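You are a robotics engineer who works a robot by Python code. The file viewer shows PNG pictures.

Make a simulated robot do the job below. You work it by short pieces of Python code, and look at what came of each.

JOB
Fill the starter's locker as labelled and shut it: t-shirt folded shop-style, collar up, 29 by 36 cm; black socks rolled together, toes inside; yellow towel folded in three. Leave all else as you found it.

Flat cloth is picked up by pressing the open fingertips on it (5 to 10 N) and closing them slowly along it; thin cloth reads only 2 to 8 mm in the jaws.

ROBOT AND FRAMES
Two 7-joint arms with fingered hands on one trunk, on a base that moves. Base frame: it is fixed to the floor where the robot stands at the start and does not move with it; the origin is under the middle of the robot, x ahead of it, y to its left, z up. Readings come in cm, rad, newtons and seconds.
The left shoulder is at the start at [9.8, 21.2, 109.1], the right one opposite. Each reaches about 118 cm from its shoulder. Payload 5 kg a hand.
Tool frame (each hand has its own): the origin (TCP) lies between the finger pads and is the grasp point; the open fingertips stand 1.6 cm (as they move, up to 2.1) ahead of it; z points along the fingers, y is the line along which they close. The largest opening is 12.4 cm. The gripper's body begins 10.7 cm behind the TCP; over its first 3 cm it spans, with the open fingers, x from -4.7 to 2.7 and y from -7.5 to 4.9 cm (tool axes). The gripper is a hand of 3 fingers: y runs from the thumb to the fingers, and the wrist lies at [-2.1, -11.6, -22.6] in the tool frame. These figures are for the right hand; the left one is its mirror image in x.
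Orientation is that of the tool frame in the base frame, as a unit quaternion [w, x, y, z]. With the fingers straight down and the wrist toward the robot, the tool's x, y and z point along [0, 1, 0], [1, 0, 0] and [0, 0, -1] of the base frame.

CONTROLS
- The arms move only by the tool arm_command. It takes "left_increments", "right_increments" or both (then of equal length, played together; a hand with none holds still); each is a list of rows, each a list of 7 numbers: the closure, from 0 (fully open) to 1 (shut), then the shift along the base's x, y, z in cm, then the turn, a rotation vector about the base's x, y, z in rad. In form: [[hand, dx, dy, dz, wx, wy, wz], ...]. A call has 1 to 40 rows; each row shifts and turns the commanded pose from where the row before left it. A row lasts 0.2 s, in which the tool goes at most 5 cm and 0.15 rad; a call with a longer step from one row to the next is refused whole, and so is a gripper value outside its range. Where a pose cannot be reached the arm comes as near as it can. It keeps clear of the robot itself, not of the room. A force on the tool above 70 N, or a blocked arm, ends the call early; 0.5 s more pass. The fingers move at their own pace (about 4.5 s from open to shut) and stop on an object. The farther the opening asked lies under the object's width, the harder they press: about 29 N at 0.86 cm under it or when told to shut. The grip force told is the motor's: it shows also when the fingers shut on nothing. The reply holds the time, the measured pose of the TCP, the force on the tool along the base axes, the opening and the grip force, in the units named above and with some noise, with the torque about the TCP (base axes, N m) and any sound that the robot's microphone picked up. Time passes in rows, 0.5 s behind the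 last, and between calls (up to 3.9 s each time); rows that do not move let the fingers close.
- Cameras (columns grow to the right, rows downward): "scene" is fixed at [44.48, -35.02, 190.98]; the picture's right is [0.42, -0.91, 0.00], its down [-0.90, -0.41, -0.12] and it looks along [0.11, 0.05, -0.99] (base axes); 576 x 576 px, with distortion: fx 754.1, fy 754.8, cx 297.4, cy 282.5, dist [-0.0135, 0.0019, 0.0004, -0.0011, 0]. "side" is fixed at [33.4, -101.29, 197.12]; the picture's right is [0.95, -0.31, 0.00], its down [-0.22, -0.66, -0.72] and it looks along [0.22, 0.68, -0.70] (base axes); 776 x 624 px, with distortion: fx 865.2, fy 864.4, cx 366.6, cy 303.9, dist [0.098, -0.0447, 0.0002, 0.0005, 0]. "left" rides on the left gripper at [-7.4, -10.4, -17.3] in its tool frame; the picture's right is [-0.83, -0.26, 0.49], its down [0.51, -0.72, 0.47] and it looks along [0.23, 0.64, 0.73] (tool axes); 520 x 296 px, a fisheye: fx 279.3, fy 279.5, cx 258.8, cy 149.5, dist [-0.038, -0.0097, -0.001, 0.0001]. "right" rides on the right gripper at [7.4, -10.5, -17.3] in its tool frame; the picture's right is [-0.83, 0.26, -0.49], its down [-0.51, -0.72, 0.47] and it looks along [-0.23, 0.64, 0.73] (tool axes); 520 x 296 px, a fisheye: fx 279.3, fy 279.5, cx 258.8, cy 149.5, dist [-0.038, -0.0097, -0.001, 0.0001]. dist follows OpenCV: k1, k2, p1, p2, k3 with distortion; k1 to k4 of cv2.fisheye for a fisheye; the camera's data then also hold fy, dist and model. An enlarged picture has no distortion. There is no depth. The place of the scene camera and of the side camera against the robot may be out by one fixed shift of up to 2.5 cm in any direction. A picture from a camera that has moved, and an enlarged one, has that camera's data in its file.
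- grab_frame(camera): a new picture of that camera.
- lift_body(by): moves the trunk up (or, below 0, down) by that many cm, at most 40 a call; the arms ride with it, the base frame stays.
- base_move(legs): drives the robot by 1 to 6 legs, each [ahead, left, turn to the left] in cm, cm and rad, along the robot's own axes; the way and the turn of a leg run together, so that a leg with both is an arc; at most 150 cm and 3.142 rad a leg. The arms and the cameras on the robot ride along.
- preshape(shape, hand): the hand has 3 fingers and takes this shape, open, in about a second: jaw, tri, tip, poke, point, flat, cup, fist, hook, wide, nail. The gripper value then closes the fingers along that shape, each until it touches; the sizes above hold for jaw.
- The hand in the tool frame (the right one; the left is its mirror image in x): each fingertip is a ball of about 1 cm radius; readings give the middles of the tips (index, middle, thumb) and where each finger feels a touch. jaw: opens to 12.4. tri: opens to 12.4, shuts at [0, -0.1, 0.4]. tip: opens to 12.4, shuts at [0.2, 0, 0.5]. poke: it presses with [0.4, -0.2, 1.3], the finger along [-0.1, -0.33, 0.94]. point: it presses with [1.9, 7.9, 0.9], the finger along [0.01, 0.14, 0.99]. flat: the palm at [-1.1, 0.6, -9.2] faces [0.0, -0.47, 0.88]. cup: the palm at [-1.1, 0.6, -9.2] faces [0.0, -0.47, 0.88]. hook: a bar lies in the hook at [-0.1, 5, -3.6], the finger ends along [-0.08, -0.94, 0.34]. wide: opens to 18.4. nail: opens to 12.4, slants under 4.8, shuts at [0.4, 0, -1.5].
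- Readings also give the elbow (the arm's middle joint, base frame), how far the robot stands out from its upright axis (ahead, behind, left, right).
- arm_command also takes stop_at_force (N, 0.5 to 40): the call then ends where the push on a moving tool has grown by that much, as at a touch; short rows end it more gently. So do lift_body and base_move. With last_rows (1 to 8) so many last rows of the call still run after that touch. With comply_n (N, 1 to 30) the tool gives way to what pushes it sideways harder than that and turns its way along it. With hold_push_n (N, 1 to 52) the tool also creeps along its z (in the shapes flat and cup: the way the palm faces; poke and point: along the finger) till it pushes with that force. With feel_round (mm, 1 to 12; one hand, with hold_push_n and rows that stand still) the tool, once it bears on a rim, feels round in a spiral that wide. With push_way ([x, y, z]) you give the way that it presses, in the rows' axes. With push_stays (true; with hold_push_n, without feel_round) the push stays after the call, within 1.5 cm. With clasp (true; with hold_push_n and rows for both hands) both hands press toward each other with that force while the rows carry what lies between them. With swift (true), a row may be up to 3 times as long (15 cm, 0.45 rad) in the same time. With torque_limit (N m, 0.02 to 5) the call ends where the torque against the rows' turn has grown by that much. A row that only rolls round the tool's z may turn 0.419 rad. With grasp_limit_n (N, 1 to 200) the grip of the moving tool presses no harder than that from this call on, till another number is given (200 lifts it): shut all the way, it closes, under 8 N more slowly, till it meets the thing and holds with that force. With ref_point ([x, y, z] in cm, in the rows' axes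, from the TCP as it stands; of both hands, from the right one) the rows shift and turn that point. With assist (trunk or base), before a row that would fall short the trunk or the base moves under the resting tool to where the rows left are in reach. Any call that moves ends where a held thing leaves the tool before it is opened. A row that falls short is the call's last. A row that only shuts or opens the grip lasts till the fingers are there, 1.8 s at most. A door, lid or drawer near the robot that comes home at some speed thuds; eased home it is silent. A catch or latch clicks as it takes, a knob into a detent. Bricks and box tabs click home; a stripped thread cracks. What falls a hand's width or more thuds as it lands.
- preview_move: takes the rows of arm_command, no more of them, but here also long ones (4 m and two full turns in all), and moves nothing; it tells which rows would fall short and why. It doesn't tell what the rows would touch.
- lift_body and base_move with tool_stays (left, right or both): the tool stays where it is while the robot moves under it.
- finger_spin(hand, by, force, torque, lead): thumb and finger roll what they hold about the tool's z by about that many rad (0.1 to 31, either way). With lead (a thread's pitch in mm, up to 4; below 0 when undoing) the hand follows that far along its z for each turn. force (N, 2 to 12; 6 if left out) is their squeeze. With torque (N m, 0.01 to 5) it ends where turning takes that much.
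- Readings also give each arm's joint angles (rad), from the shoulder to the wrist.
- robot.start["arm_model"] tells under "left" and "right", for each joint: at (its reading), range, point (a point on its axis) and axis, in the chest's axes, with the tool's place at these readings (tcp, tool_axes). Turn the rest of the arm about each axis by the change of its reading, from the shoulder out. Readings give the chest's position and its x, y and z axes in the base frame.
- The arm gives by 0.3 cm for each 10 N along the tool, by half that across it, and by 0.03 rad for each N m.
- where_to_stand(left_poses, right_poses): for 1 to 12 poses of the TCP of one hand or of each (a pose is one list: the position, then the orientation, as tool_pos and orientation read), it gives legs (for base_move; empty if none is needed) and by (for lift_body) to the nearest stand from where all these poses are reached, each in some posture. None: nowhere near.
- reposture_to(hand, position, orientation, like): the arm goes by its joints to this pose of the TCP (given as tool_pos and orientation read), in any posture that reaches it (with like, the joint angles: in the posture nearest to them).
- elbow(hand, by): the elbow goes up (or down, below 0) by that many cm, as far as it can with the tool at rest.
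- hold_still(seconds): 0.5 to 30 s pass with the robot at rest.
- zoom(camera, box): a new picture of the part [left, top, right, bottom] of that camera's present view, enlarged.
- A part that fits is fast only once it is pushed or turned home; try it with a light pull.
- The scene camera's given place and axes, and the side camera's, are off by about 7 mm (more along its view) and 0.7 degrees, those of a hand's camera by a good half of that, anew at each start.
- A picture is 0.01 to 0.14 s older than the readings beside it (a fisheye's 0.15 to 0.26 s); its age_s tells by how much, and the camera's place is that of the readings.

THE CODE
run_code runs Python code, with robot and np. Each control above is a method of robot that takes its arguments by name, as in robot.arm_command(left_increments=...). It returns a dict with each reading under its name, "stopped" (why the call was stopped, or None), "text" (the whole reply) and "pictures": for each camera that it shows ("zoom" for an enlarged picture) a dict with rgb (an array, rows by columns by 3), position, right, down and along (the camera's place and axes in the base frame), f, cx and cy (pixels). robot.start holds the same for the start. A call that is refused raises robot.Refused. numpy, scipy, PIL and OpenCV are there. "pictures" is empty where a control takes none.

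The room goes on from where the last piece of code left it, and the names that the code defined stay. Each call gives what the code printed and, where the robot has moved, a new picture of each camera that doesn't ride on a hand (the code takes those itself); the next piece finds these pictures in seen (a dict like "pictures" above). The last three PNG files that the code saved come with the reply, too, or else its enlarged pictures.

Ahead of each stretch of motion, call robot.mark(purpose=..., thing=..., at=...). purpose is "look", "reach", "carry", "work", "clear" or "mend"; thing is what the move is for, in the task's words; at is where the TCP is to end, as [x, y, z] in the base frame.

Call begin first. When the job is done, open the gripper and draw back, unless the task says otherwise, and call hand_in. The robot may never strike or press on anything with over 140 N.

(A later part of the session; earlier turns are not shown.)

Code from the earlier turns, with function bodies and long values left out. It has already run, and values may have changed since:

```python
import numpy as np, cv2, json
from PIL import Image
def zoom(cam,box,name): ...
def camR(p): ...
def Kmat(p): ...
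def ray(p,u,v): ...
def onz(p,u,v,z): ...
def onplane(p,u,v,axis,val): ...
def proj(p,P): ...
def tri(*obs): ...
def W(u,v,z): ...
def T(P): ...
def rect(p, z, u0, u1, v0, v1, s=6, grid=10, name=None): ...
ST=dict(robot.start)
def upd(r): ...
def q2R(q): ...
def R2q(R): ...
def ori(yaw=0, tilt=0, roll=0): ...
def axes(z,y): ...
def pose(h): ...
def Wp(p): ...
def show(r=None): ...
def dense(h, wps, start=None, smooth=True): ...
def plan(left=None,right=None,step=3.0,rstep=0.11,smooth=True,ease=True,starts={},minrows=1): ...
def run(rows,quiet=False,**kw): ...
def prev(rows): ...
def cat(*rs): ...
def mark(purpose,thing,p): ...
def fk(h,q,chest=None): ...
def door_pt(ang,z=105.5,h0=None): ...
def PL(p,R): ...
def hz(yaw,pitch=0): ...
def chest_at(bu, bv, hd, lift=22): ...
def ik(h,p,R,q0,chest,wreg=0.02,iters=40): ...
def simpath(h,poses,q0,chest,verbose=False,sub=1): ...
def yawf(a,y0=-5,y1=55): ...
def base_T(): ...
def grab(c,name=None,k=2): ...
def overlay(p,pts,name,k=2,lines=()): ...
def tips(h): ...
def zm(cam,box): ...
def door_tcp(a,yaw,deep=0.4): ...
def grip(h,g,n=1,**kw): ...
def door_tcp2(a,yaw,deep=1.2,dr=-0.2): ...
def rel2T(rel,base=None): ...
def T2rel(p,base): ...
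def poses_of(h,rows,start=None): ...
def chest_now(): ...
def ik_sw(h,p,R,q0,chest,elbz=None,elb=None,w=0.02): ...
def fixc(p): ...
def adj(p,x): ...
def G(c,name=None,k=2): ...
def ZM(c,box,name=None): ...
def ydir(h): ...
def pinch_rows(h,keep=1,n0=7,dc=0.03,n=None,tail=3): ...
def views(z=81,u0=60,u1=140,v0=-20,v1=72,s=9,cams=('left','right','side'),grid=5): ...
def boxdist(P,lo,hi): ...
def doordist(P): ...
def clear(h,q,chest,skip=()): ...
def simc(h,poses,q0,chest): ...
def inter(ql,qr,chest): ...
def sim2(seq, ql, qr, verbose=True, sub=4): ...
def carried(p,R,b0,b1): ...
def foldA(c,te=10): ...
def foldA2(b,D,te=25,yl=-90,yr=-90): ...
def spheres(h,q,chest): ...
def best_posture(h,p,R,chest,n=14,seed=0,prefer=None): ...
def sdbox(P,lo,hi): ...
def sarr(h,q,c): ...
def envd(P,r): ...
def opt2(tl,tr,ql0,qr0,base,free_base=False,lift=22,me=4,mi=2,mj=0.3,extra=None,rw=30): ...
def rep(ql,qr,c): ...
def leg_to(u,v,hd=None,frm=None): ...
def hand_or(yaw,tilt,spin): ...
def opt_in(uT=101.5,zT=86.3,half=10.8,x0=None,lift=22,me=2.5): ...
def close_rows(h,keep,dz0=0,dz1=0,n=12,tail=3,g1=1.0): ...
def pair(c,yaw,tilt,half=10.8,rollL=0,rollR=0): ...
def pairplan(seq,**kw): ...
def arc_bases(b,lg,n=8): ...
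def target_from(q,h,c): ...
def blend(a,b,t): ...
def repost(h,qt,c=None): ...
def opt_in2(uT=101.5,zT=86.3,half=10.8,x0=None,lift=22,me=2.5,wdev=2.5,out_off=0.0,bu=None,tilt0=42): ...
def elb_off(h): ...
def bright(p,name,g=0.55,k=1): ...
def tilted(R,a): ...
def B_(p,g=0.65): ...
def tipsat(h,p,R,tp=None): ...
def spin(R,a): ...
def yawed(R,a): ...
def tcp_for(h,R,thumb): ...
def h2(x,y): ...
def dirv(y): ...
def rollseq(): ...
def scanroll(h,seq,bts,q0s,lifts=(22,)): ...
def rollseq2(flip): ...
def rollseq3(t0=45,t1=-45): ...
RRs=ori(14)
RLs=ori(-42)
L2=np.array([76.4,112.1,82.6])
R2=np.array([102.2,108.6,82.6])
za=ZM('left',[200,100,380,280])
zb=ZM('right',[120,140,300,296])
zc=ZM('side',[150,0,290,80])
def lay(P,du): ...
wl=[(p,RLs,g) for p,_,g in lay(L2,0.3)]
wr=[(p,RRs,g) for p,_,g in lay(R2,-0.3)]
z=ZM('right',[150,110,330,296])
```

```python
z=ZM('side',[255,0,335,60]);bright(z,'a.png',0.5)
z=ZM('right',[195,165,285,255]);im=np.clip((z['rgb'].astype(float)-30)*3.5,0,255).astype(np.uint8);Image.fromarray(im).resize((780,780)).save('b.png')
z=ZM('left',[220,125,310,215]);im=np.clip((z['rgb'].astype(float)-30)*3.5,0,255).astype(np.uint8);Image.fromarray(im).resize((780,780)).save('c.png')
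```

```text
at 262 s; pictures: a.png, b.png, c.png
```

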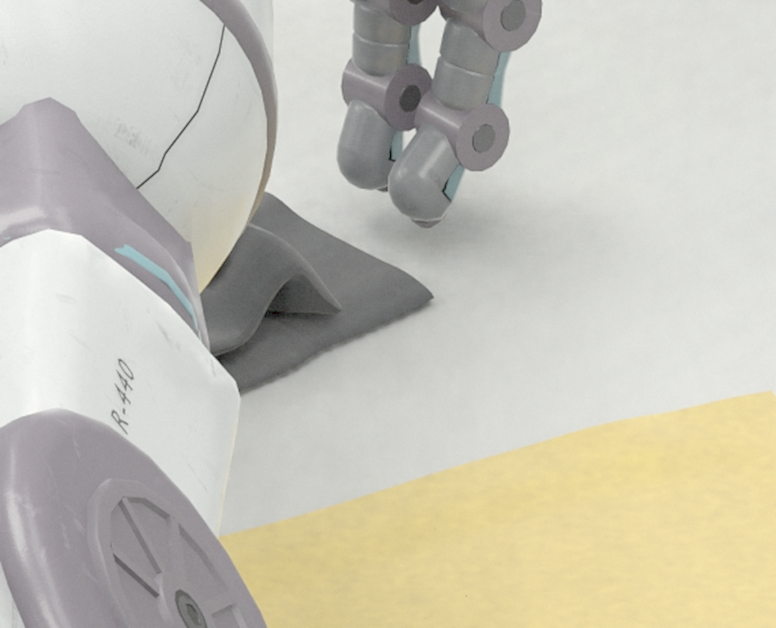

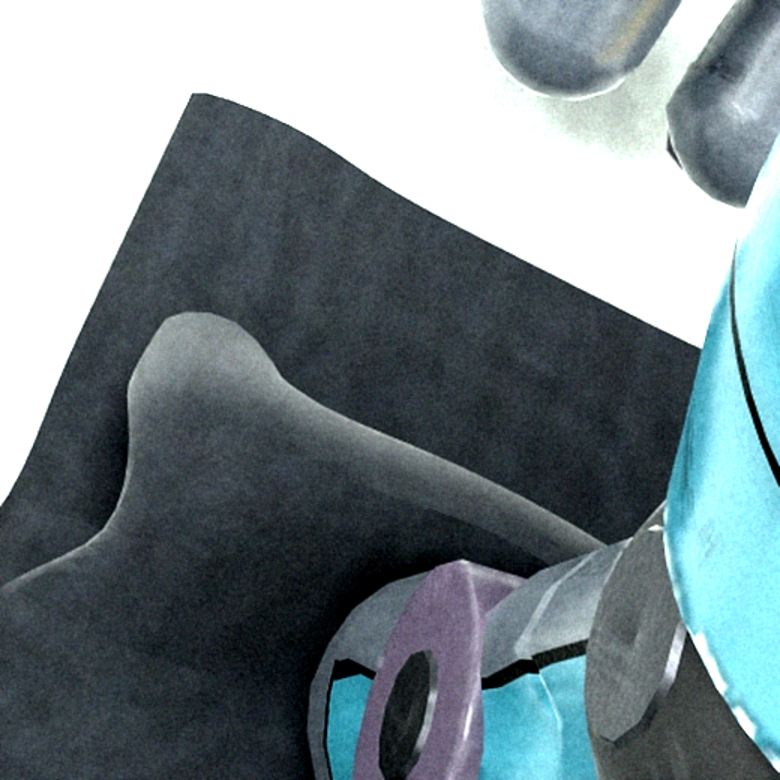

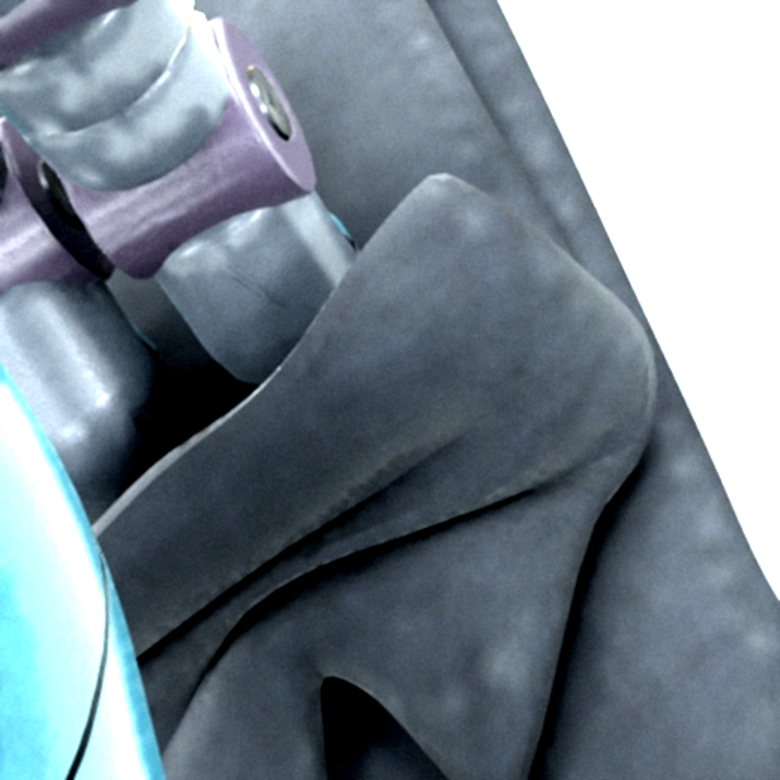

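```python
mark('reach','black socks (both toes)',L2+[0,0,-0.8])
r=run({'left_increments':pinch_rows('left',keep=1,n0=6,n=16)},hold_push_n=7)
pl=G('left','a.png');z=ZM('left',[190,110,350,270]);bright(z,'c.png',0.45)
print(tips('left'))
```

```text
t 267.6 stopped: None | base [18.55, 76.26, 0.753] trunk [-49.8, 6.5]
 left: p [ 76.5  112.03  81.76] y [ 0.75 -0.66  0.  ] z [ 0. -0. -1.] F [0.4 0.7 7.3] w 0.97 gf 28.9 elb [ 27. 134. 107.] q [ 1.1   0.83 -1.11  1.88  1.29 -0.96 -0.47]
 right: p [104.68 109.16  82.56] y [0.97 0.24 0.01] z [ 0.  0. -1.] F [ 0.4  0.5 -0.2] w 5.14 gf 0.0 elb [78. 64. 95.] q [ 0.97  0.27 -0.66  1.53  0.06 -1.49  0.93]
[[ 76.84 110.47  81.44]
 [ 78.49 112.32  81.42]
 [ 75.77 112.5   81.65]]
at 268 s; pictures: scene, side, a.png, c.png
```

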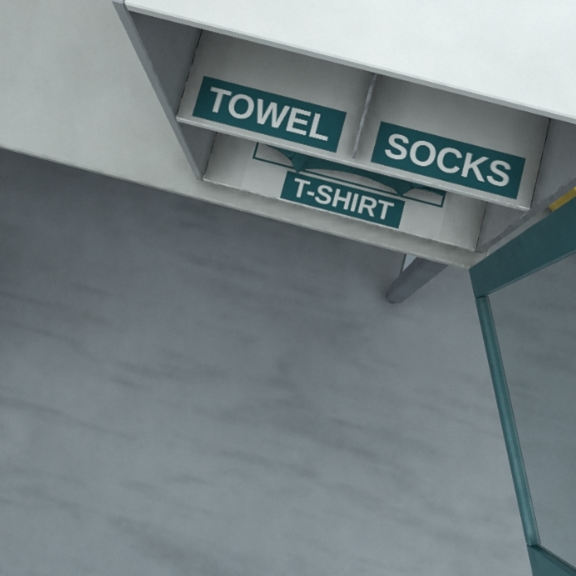

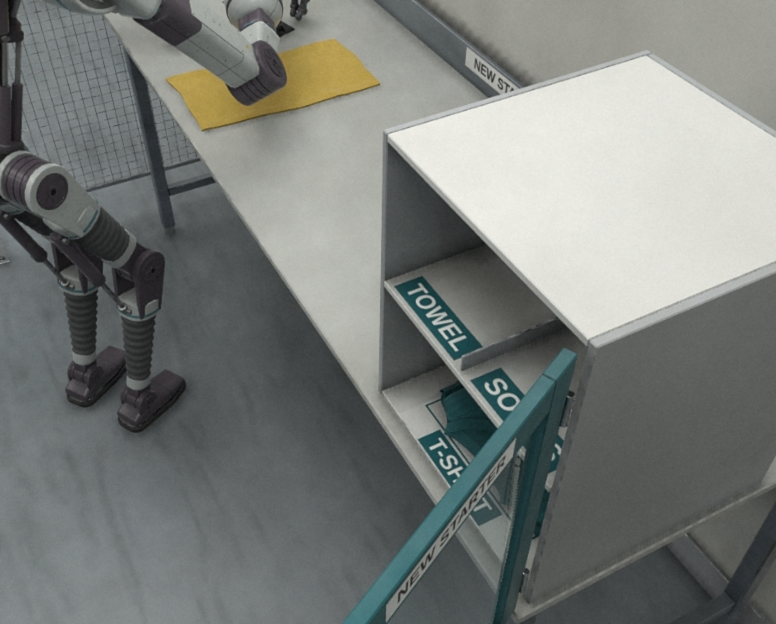

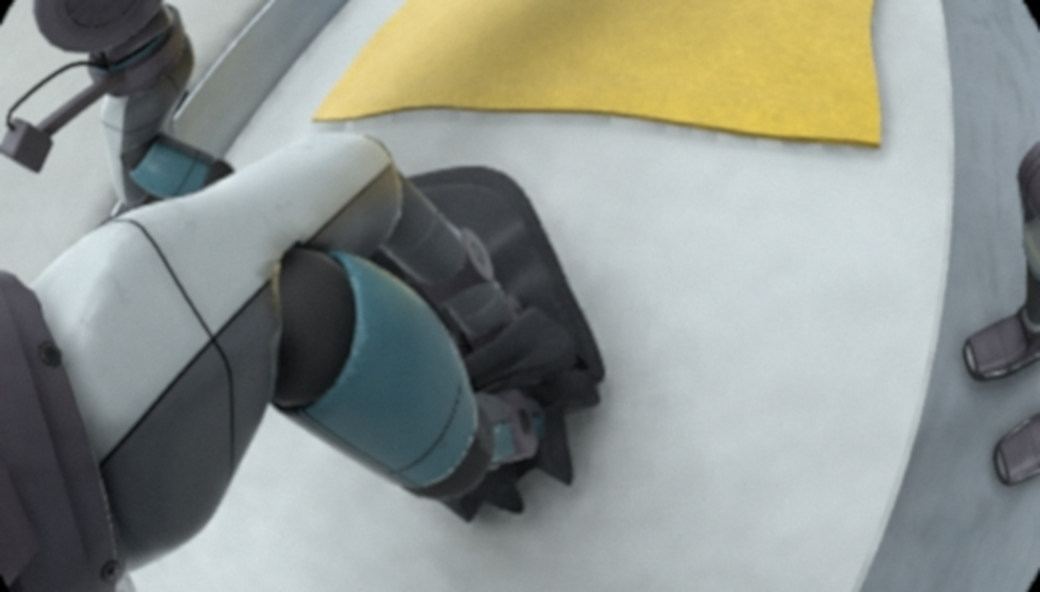

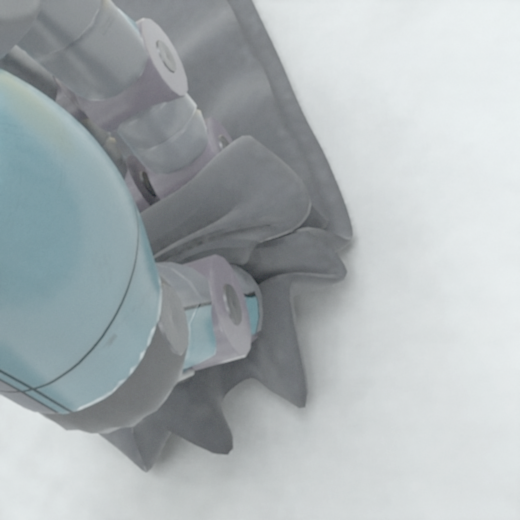

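```python
pL,RL=pose('left');pR,RR=pose('right')
ql=np.array(ST['left_joint angles']);qr=np.array(ST['right_joint angles']);c0=chest_now()
b0=(*base_T()[0],base_T()[1]);bt=(28,56,0);c=chest_at(*bt)
HG=np.array([82,58,119.]);RH=ori(-80,40)
PK=np.array([68,24,102.]);RK=ori(62,22)
a=carried(HG,RH,bt,b0);b=carried(PK,RK,bt,b0);print(a[0],b[0])
wl=[(pL+[0.3,-0.3,6],RL,1),(np.array([78,108,100.]),blend(RL,a[1],0.45),1),(a[0],a[1],1)]
wr=[(pR+[0,0,5],RR,0.58),(np.array([102,96,97.]),blend(RR,b[1],0.3),0.6),(b[0],b[1],0.6)]
rows=plan(left=wl,right=wr,step=3.0,rstep=0.11)
seq=[(c0,x,y) for x,y in zip(poses_of('left',rows),poses_of('right',rows))]
r0,q1,q2=sim2(seq,ql,qr,verbose=False);print(len(seq),r0);rep(q1,q2,c0)
for bb in arc_bases(b0,leg_to(*bt),4):
    cc=chest_at(*bb);print(np.round(bb),clear('left',q1,cc),clear('right',q2,cc))
lay_=[(np.array(p,float),ori(-75,45)) for p in[(82,57,113),(82,46,101),(82,34,89),(82,26,84)]]
r1,q3,q4=sim2([(c,x,(PK,RK)) for x in lay_],q1,q2,verbose=True)
def rollseq4(t0=45,t1=-45):
    out=[]
    for p,yw in(((82,25,83),108),((80,31,84),105),((79,38,84),85),((81,45,84),58),((86,52,84),55)):
        p=np.array(p,float)
        out+=[(p-2*dirv(yw),ori(yw,t0)),(p+2*dirv(yw)+[0,0,4],ori(yw,0)),(p+6*dirv(yw)+[0,0,2],ori(yw,t1))]
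    return out
qs=simc('right',rollseq4(),q4,c)
```

```text
[ 75.63 103.08 119.  ] [ 82.5   66.96 102.  ]
21 {'err': np.float64(0.0), 'inter': 8.5, 'env': 99, 'margin': np.float64(0.16)}
   left [ 75.63 103.08 119.  ] q [ 1.13  0.93 -0.68  2.22  1.87 -0.74 -0.51] elb [ 23. 136. 112.] wr [ 61.2 121.6 128.8] m0.29 j4 {}
   right [ 82.5   66.96 102.  ] q [-0.31  0.94  0.65  2.35  1.87 -1.08 -0.84] elb [ 58.  16. 109.] wr [ 86.3  48.  118.6] m0.16 j4 {}
   inter (40.2, 'hand', 'hand')
[32. 68. 25.] {} {}
[31. 64. 17.] {} {}
[30. 60.  8.] {} {}
[28. 56.  0.] {} {}
   l [ 82.  57. 113.] err 0.0 q [ 0.9  1.  -0.7  2.3  1.8 -0.5 -0.6] elb [ 52. 115. 108.] m0.26j4 {}
   r [ 68.  24. 102.] err 0.0 q [-0.3  0.9  0.7  2.4  1.9 -1.1 -0.8] elb [ 19.  -5. 109.] m0.16j4 {}
   inter (37.9, 'hand', 'hand')
   l [ 82.  46. 101.] err 0.0 q [ 0.9  0.7 -0.9  2.1  1.5 -0.4 -0.5] elb [ 55. 107. 101.] m0.37j4 {}
   r [ 68.  24. 102.] err 0.0 q [-0.3  0.9  0.7  2.4  1.9 -1.1 -0.8] elb [ 19.  -5. 109.] m0.16j4 {}
   inter (26.7, 'hand', 'hand')
   l [82. 34. 89.] err 0.0 q [ 0.9  0.5 -1.1  1.9  1.3 -0.3 -0.6] elb [56. 96. 94.] m0.62j4 {}
   r [ 68.  24. 102.] err 0.0 q [-0.3  0.9  0.7  2.4  1.9 -1.1 -0.8] elb [ 19.  -5. 109.] m0.16j4 {}
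   inter (20.5, 'hand', 'hand')
   l [82. 26. 84.] err 0.0 q [ 0.9  0.3 -1.2  1.7  1.3 -0.3 -0.7] elb [57. 89. 91.] m0.72j2 {'table': (3.1, 'fore')}
   r [ 68.  24. 102.] err 0.0 q [-0.3  0.9  0.7  2.4  1.9 -1.1 -0.8] elb [ 19.  -5. 109.] m0.16j4 {}
   inter (19.5, 'hand', 'hand')
[83. 23. 83.] err 0.0 q [ 0.77  0.85 -0.56  1.23  2.34 -1.76 -1.82] elb [ 49.   0. 102.] m0.25 j6 {'table': (3.5, 'thumbbase')}
[81. 27. 87.] err 0.0 q [ 0.89  1.05 -0.73  1.86  1.74 -1.41 -1.34] elb [ 49.  -6. 110.] m0.59 j6 {}
[80. 31. 85.] err 0.0 q [ 1.34  0.91 -1.41  2.11  1.03 -1.6  -0.7 ] elb [ 60.  -1. 114.] m0.41 j4 {}
[81. 29. 84.] err 0.0 q [ 0.67  0.88 -0.55  1.44  2.36 -1.57 -1.76] elb [ 46.  -1. 102.] m0.43 j6 {'table': (4.5, 'thumbbase')}
[79. 33. 88.] err 0.0 q [ 0.91  1.03 -0.78  1.97  1.69 -1.34 -1.15] elb [ 50.  -5. 110.] m0.54 j4 {}
[78. 37. 86.] err 0.0 q [ 1.47  0.8  -1.56  2.13  1.08 -1.6  -0.49] elb [ 65.   3. 116.] m0.39 j4 {}
[79. 36. 84.] err 0.0 q [ 0.39  0.91 -0.4   1.75  2.35 -1.08 -1.67] elb [ 38.  -2. 101.] m0.51 j5 {'table': (4.5, 'thumbbase')}
[79. 40. 88.] err 0.0 q [ 0.92  1.01 -0.86  2.1   1.45 -1.11 -0.67] elb [ 50.  -4. 109.] m0.41 j4 {}
[80. 44. 86.] err 0.0 q [ 1.58  0.64 -1.65  1.99  1.19 -1.57 -0.09] elb [ 71.   9. 117.] m0.43 j6 {}
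[80. 43. 84.] err 0.0 q [ 1.22  1.19 -1.74  2.03  1.01  0.43 -0.09] elb [ 49.  -8. 117.] m0.49 j4 {'table': (4.5, 'thumbbase')}
[82. 47. 88.] err 0.0 q [ 1.21  0.98 -1.25  2.18  1.01 -0.92  0.16] elb [ 56.  -3. 113.] m0.34 j4 {}
[84. 50. 86.] err 0.0 q [ 1.63  0.5  -1.66  1.76  1.32 -1.54  0.27] elb [ 75.  15. 119.] m0.47 j6 {}
[85. 50. 84.] err 0.0 q [ 0.69  0.97 -1.01  1.99  0.28  0.09  0.5 ] elb [ 45.  -3. 104.] m0.52 j4 {'table': (4.5, 'thumbbase')}
[87. 54. 88.] err 0.0 q [ 1.59  0.81 -1.65  2.05  0.95 -0.79  0.45] elb [ 67.   2. 119.] m0.46 j4 {}
[89. 57. 86.] err 0.0 q [ 1.76  0.32 -1.81  1.53  1.47 -1.42  0.28] elb [ 79.  23. 123.] m0.59 j6 {}
at 268 s; pictures: none, as the robot has not moved
```

```python
bt=(22,56,0);c=chest_at(*bt)
HG=np.array([83,58,119.]);RH=ori(-80,40)
PK=np.array([72,22,101.]);RK=ori(62,20)
a=carried(HG,RH,bt,b0);b=carried(PK,RK,bt,b0);print(a[0],b[0])
mark('carry','black socks',a[0])
r=run(plan(left=[(pL+[0.3,-0.3,4],RL,1),(pL+[1.5,-1.5,11],blend(RL,a[1],0.15),1)],right=[(pR+[0,0,4],RR,0.58),(np.array([104,102,94.]),blend(RR,b[1],0.15),0.6)],step=2.2))
pl=G('left');bright(pl,'a.png',0.6,2);pr=G('right');bright(pr,'b.png',0.6,2);zs=ZM('side',[120,0,320,110],'c.png')
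```

```text
[ 81.49 106.91 119.  ] [ 91.96  70.75 101.  ]
t 270.9 stopped: None | base [18.55, 76.26, 0.753] trunk [-49.8, 6.5]
 left: p [ 78.02 110.48  92.43] y [ 0.73 -0.67  0.1 ] z [ 0.07 -0.07 -0.99] F [-0.  -0.2 -0.3] w 0.93 gf 29.0 elb [ 27. 135. 109.] q [ 1.16  0.84 -1.01  1.98  1.4  -1.01 -0.42]
 right: p [103.94 102.07  94.06] y [0.9  0.44 0.05] z [ 0.03  0.05 -1.  ] F [ 0.1  0.7 -0.1] w 4.99 gf 0.1 elb [81. 56. 97.] q [ 0.95  0.45 -0.56  1.84  0.28 -1.56  0.73]
at 272 s; pictures: scene, side, a.png, b.png, c.png
```

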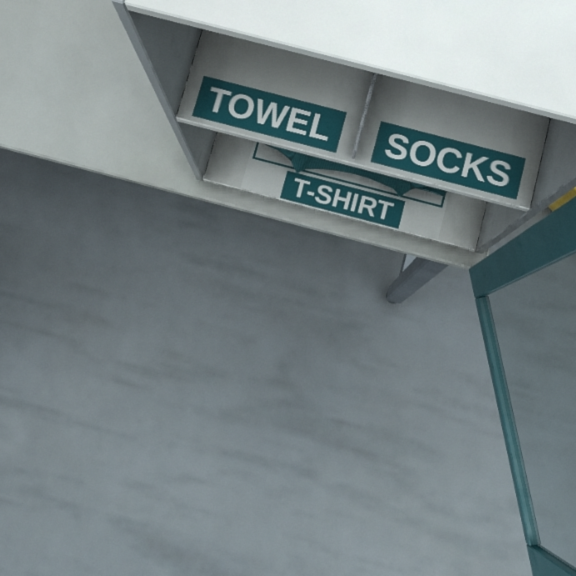

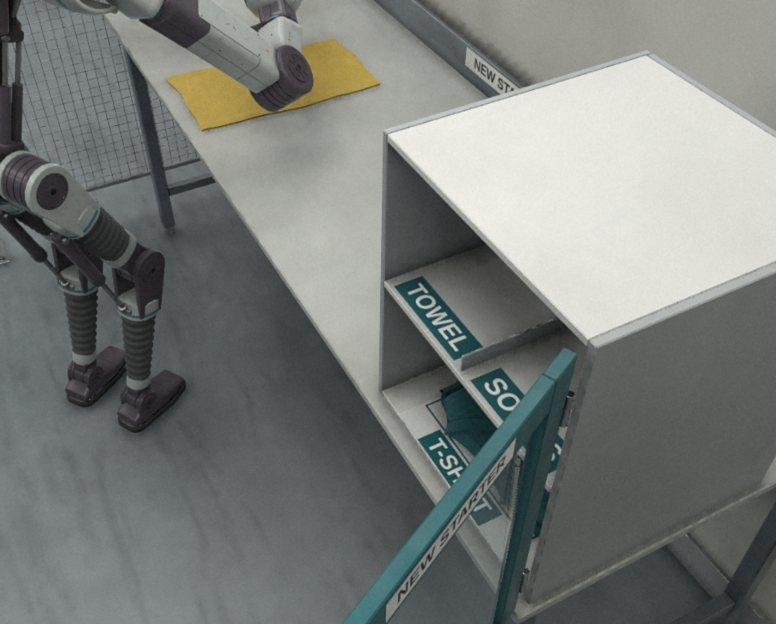

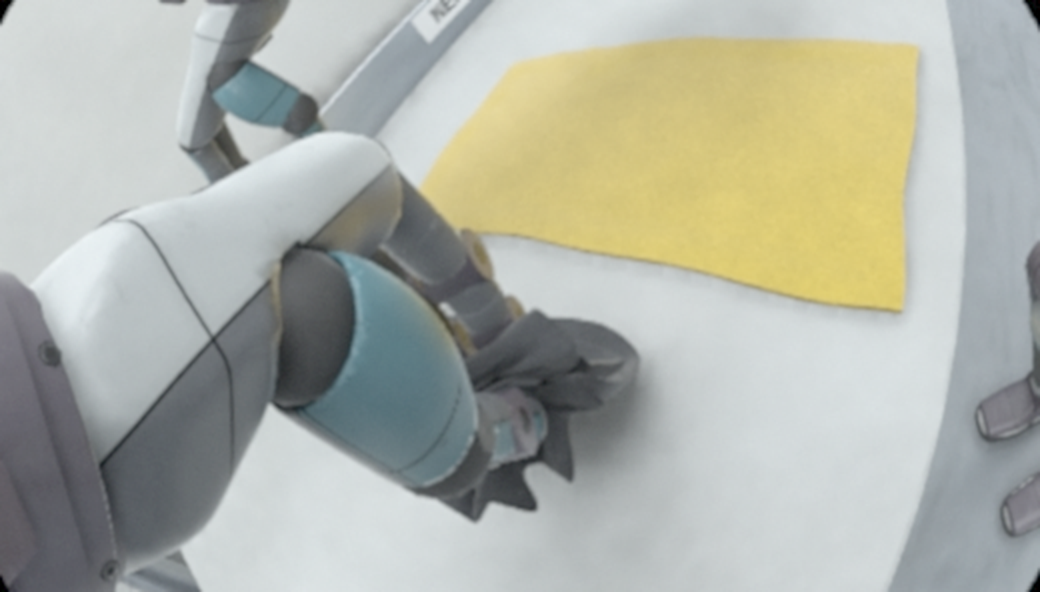

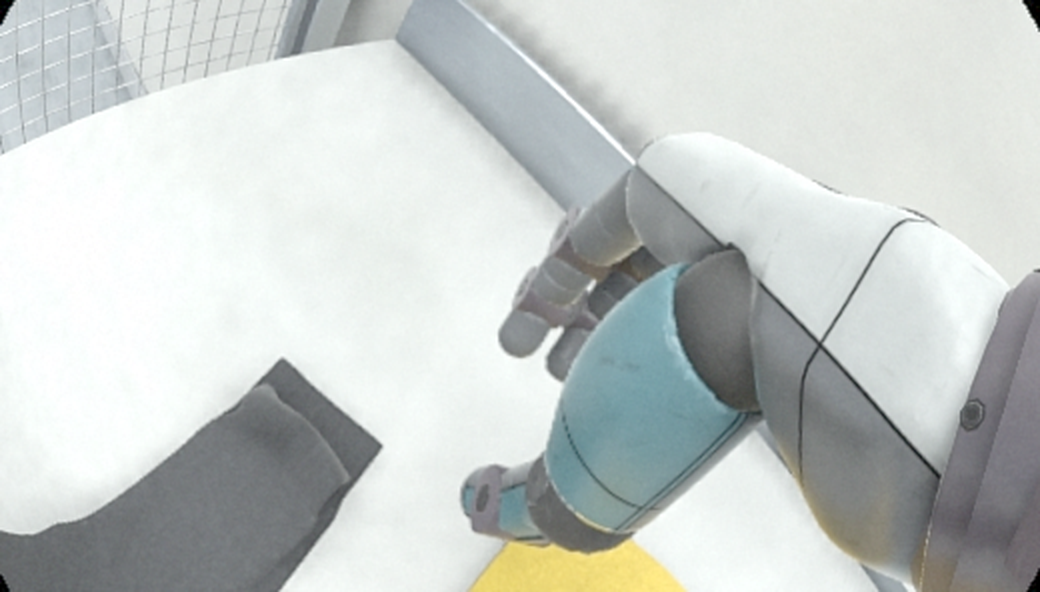

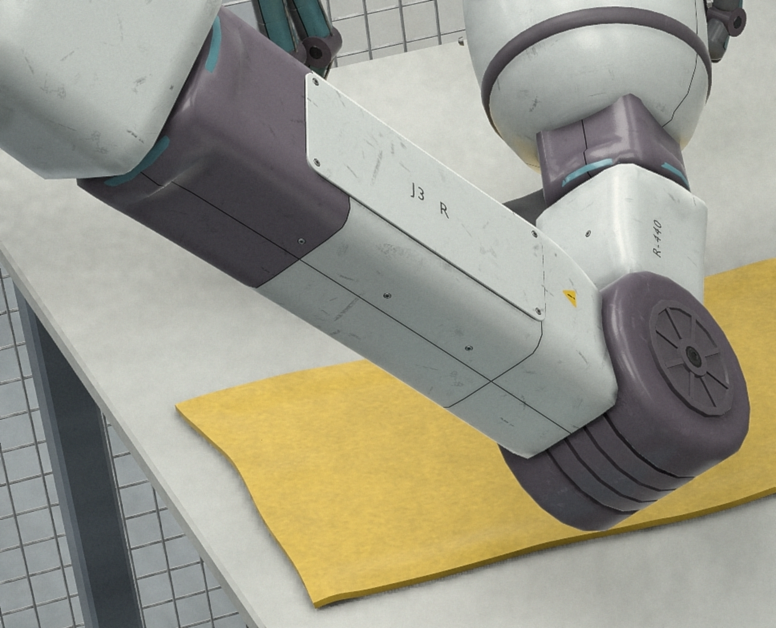

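```python
pL,RL=pose('left');pR,RR=pose('right')
ql=np.array(ST['left_joint angles']);qr=np.array(ST['right_joint angles'])
rows=plan(left=[(np.array([80.5,108.5,105.]),blend(RL,a[1],0.5),1),(a[0],a[1],1)],right=[(np.array([100,86,99.]),blend(RR,b[1],0.5),0.6),(b[0],b[1],0.6)],step=2.8,rstep=0.11)
seq=[(c0,x,y) for x,y in zip(poses_of('left',rows),poses_of('right',rows))]
r0,q1,q2=sim2(seq,ql,qr,verbose=False);print(len(seq),r0);rep(q1,q2,c0)
if r0['env']>3 and r0['err']<0.5:
    r=run(rows)
    pl=G('left');bright(pl,'a.png',0.6,2);pr=G('right');bright(pr,'b.png',0.6,2);zs=ZM('side',[120,0,340,130],'c.png')
```

```text
14 {'err': np.float64(0.0), 'inter': 10.7, 'env': 99, 'margin': np.float64(0.37)}
   left [ 81.49 106.91 119.  ] q [ 1.18  0.83 -0.67  2.04  1.9  -0.83 -0.6 ] elb [ 28. 135. 110.] wr [ 67.1 125.4 128.8] m0.47 j4 {}
   right [ 91.96  70.75 101.  ] q [ 0.    1.11  0.34  2.14  1.87 -1.02 -0.84] elb [ 68.  19. 111.] wr [ 95.8  52.4 118.2] m0.37 j4 {}
   inter (41.1, 'hand', 'hand')
t 275.6 stopped: None | base [18.55, 76.26, 0.753] trunk [-49.8, 6.5]
 left: p [ 81.48 106.9  118.86] y [ 0.52 -0.56  0.64] z [ 0.44 -0.47 -0.77] F [ 0.3 -0.6 -0.9] w 0.81 gf 29.3 elb [ 28. 135. 110.] q [ 1.18  0.83 -0.68  2.04  1.91 -0.83 -0.6 ]
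 right: p [ 91.99  70.65 100.98] y [-0.09  0.93  0.34] z [-0.03  0.34 -0.94] F [-0.3  0.5  0. ] w 5.05 gf 0.0 elb [ 68.  20. 109.] q [ 0.03  1.06  0.34  2.14  1.84 -1.07 -0.83]
at 277 s; pictures: scene, side, a.png, b.png, c.png
```

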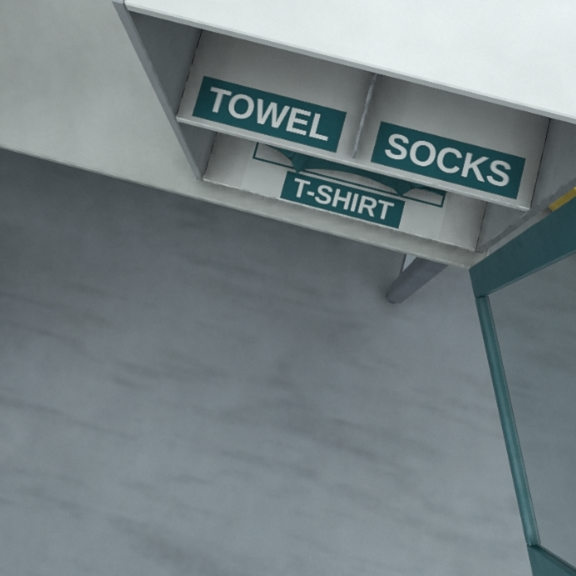

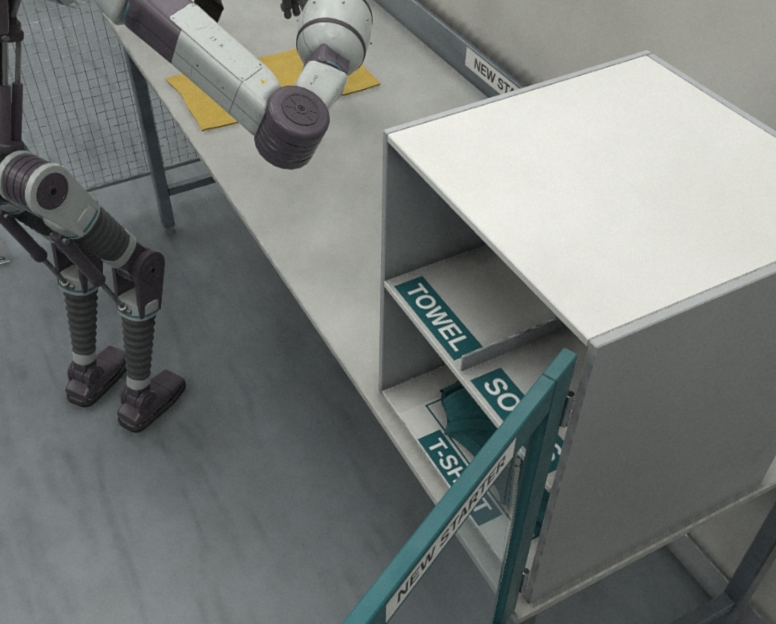

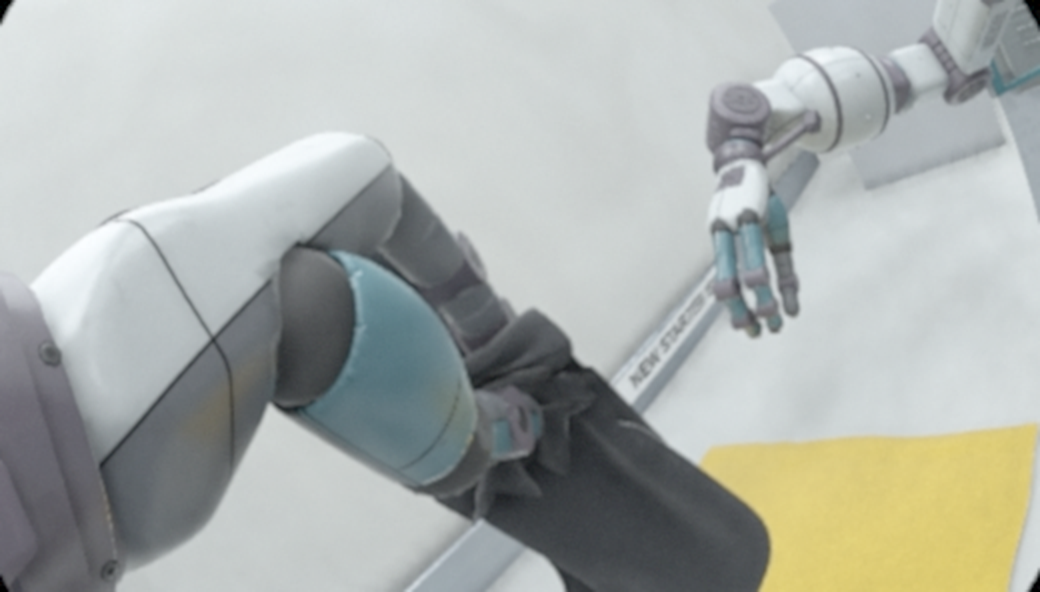

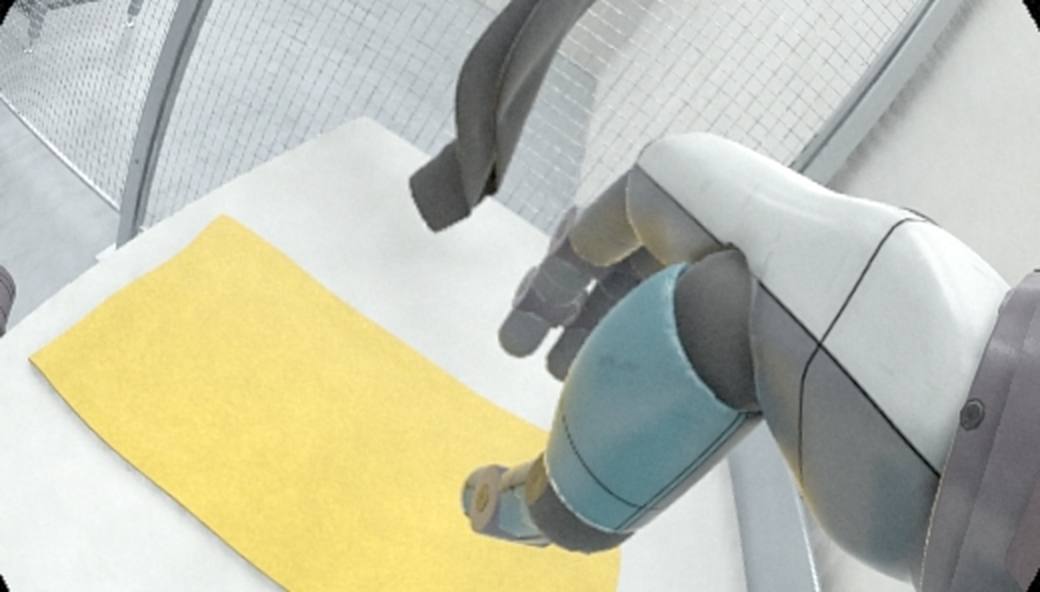

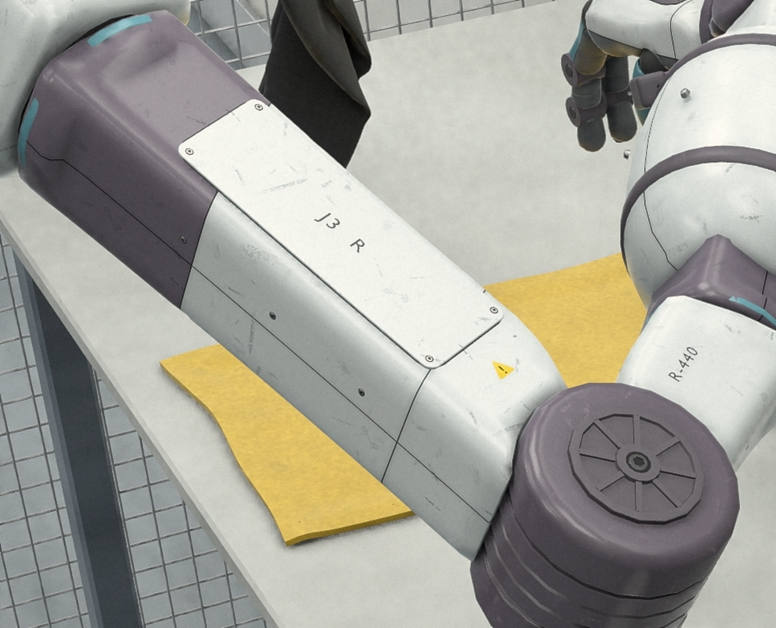

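```python
z=ZM('right',[180,0,320,140]);bright(z,'a.png',0.5,1)
zs=ZM('side',[170,0,260,72]);bright(zs,'b.png',0.5)
for v in(104,108,112):
    for px in[(432,232),(410,180),(496,192)]:
        o,d=ray(pr,*h2(*px));o=T(o);d=T(d);print(v,px,(o+d*(v-o[1])/d[1]).round(1))
```

```text
104 (432, 232) [ 83.5 104.   87.9]
104 (410, 180) [ 78.9 104.   91.3]
104 (496, 192) [ 86.6 104.   95.2]
108 (432, 232) [ 83.3 108.   85.8]
108 (410, 180) [ 78.3 108.   89.5]
108 (496, 192) [ 86.6 108.   93.8]
112 (432, 232) [ 83.1 112.   83.7]
112 (410, 180) [ 77.7 112.   87.7]
112 (496, 192) [ 86.6 112.   92.3]
at 279 s; pictures: a.png, b.png
```

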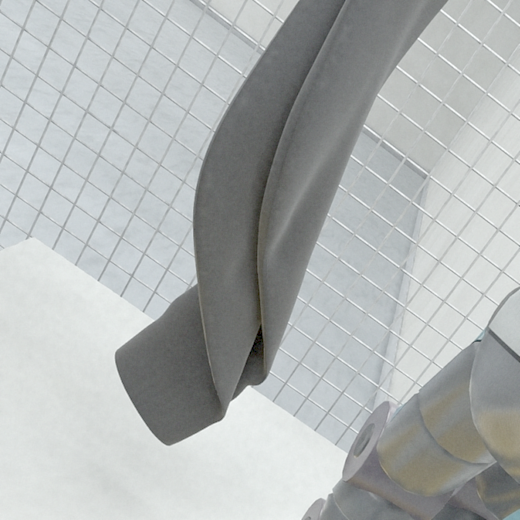

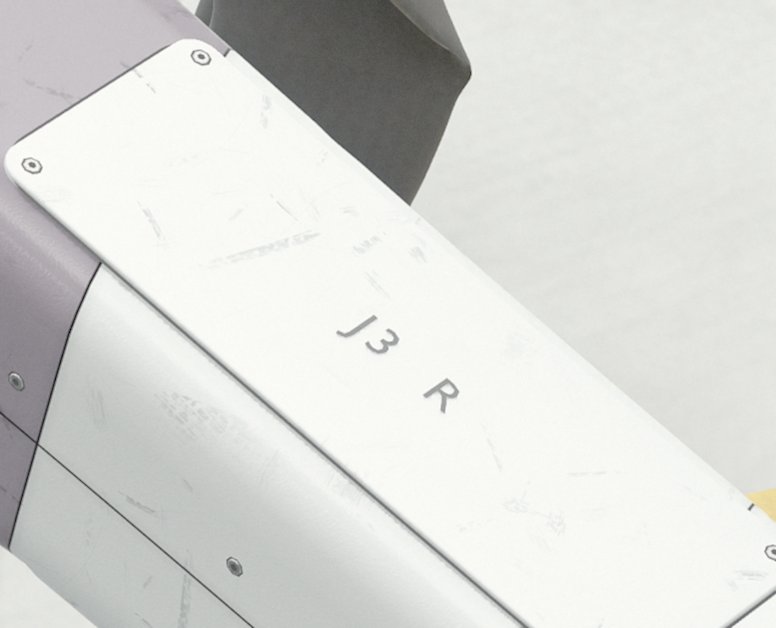

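```python
ql=np.array(ST['left_joint angles']);qr=np.array(ST['right_joint angles'])
for bb in arc_bases(b0,leg_to(*bt),4):
    cc=chest_at(*bb);print(np.round(bb),clear('left',ql,cc),clear('right',qr,cc))
mark('carry','black socks',HG)
r=upd(robot.base_move(legs=[leg_to(*bt)]));show(r)
def upright(p,target,name,fov=50,n=700,g=0.55):
    o=np.array(p['position']);d=Wp(target)-o;d/=np.linalg.norm(d);rt=np.cross(d,[0,0,1]);rt/=np.linalg.norm(rt);dn=np.cross(d,rt)
    s=np.tan(np.radians(fov/2))*np.linspace(-1,1,n);P=o+50*(d+s[None,:,None]*rt+s[:,None,None]*dn)
    q=proj(p,P.reshape(-1,3)).reshape(n,n,2).astype(np.float32)
    im=cv2.remap(np.ascontiguousarray(p['rgb']),q[...,0],q[...,1],cv2.INTER_CUBIC);im=(255*(im/255.)**g).astype(np.uint8)
    Image.fromarray(im).save(name)
    f=(n-1)/2/np.tan(np.radians(fov/2))
    return dict(rgb=im,position=o,right=rt,down=dn,along=d,f=f,fy=f,cx=(n-1)/2,cy=(n-1)/2)
pl=G('left');bright(pl,'a.png',0.6,2);pr=G('right');ur=upright(pr,(83,58,97),'b.png',70);zs=ZM('side',[170,0,370,180],'c.png')
```

```text
[30. 67. 25.] {} {}
[28. 63. 17.] {} {}
[25. 59.  8.] {} {}
[22. 56.  0.] {} {}
t 281.1 stopped: None | base [11.96, 59.02, 0.178] trunk [-49.9, 6.5]
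 left: p [ 82.95  57.88 118.98] y [ 0.13 -0.75  0.64] z [ 0.11 -0.63 -0.77] F [-0.2 -0.6 -0.9] w 0.76 gf 29.0 elb [ 54. 111. 110.] q [ 1.18  0.83 -0.68  2.04  1.91 -0.83 -0.61]
 right: p [ 72.02  21.81 100.98] y [0.44 0.83 0.34] z [ 0.16  0.3  -0.94] F [-0.4  0.7  0.5] w 5.07 gf 0.0 elb [ 24.  -8. 109.] q [ 0.04  1.07  0.34  2.14  1.84 -1.07 -0.83]
at 282 s; pictures: scene, side, a.png, b.png, c.png
```

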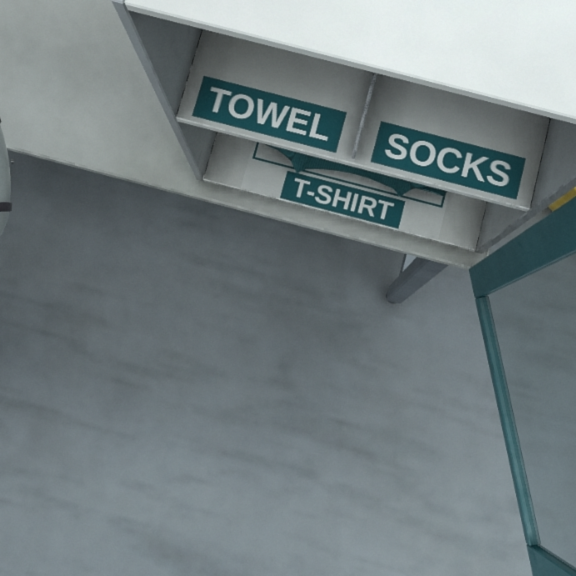

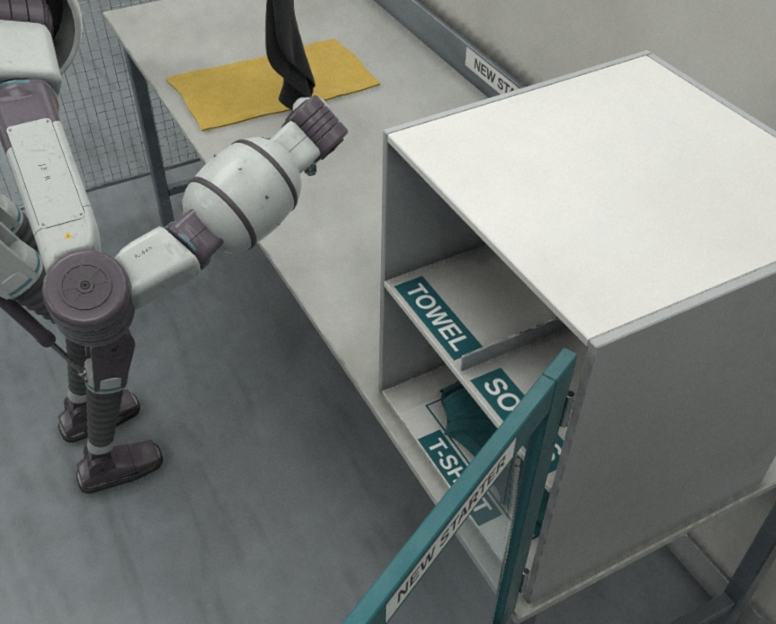

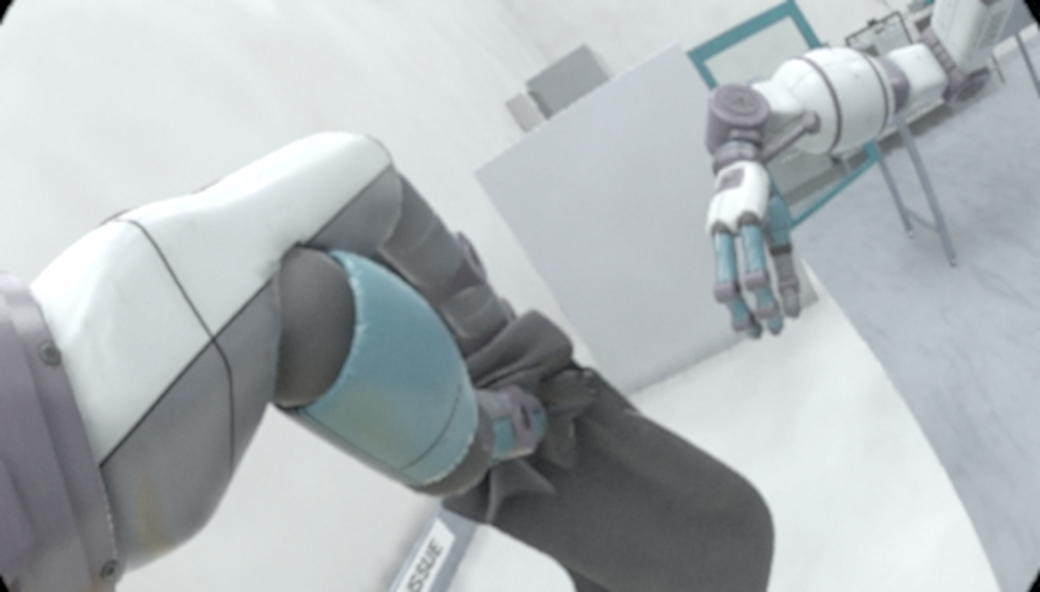

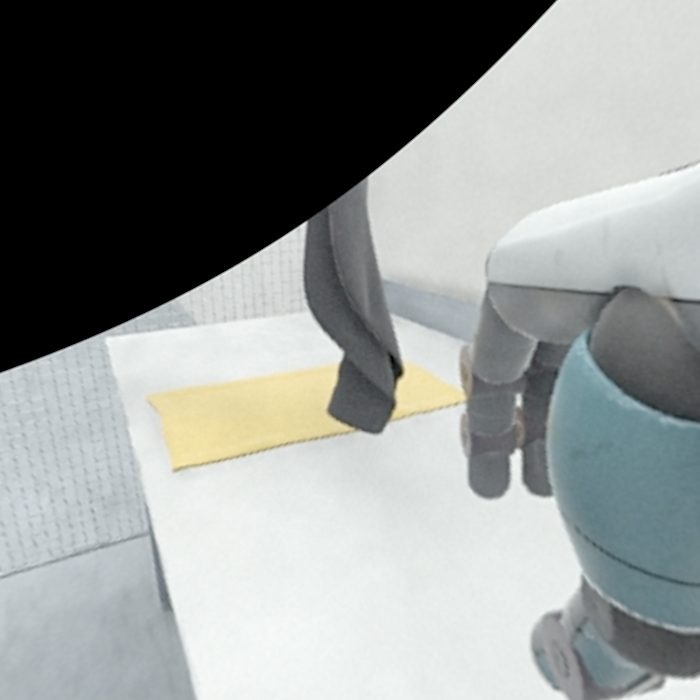

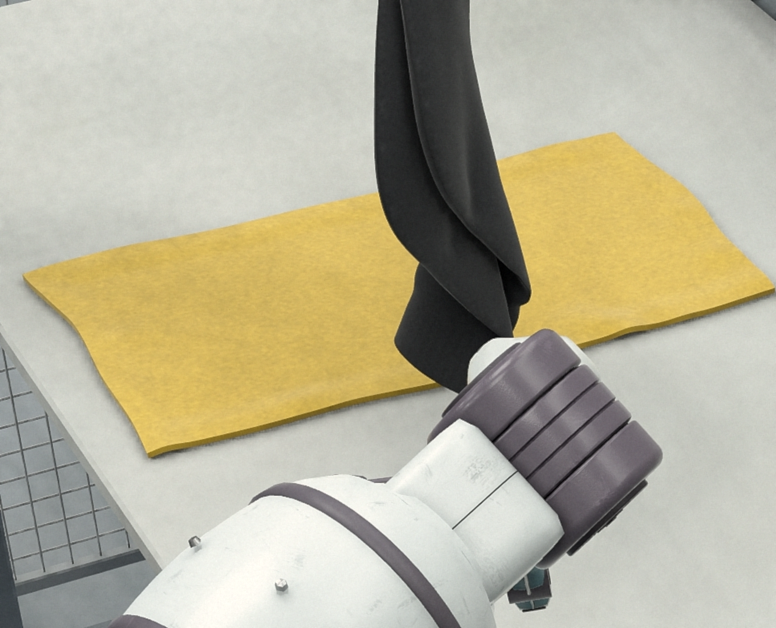

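```python
zs=ZM('side',[230,0,370,112]);im=np.clip((zs['rgb'].astype(float)-8)*3.2,0,255).astype(np.uint8);Image.fromarray(im).save('a.png')
zr=ZM('right',[180,0,320,140]);zr['rgb']=np.clip((zr['rgb'].astype(float)-15)*2.4,0,255).astype(np.uint8);ur=upright(zr,(83,58,96),'b.png',34,g=1)
zl=ZM('left',[230,140,400,296]);im=np.clip((zl['rgb'].astype(float)-20)*2.5,0,255).astype(np.uint8);Image.fromarray(im).save('c.png')
```

```text
at 286 s; pictures: a.png, b.png, c.png
```

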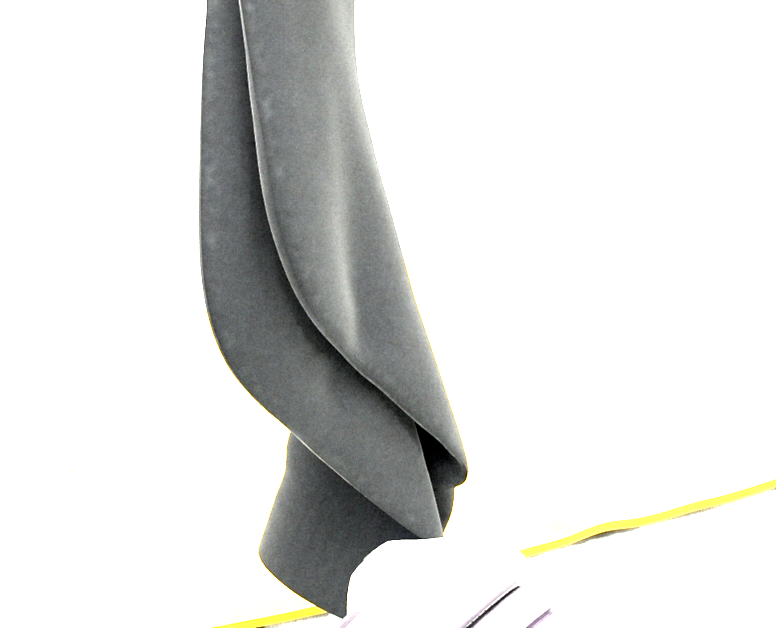

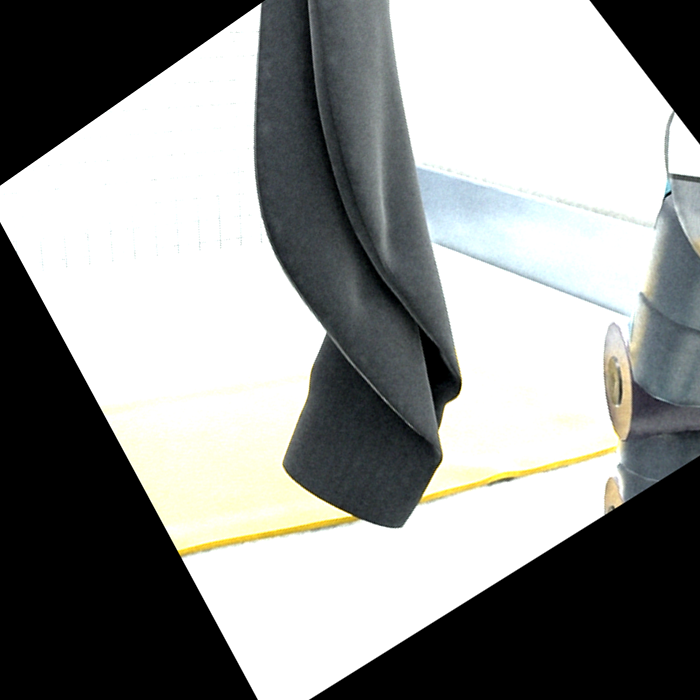

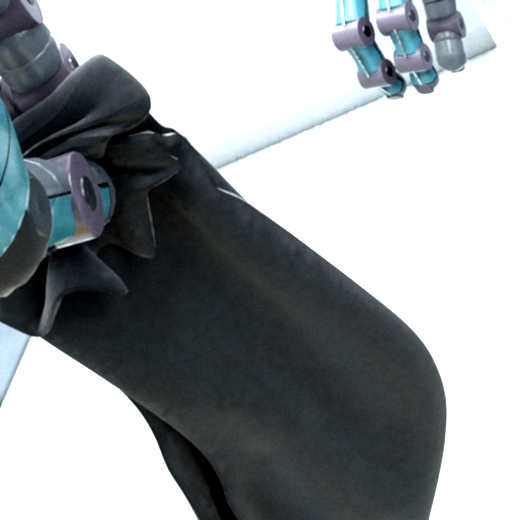

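```python
zs=ZM('side',[230,0,370,112]);zr=ZM('right',[180,0,320,140]);ur=upright(zr,(83,58,96),'b.png',34,g=0.5)
bright(zs,'a.png',0.5)
for nm,s_,r_ in(('free corner',(260,555),(284,466)),('low corner',(347,618),(402,527)),('A crease end',(441,535),(441,455)),('B crease end',(467,475),(461,388))):
    X,e=tri((zs,*s_),(ur,*r_));print(nm,T(X),e)
print(T(zr['position']))
```

```text
free corner [83.34 66.1  86.39] [0.29, 0.29]
low corner [82.48 52.85 89.73] [0.91, 0.91]
A crease end [89.9  60.51 88.18] [0.21, 0.21]
B crease end [89.9  58.2  92.58] [0.21, 0.21]
[ 58.26  11.35 113.69]
at 286 s; pictures: b.png, a.png
```

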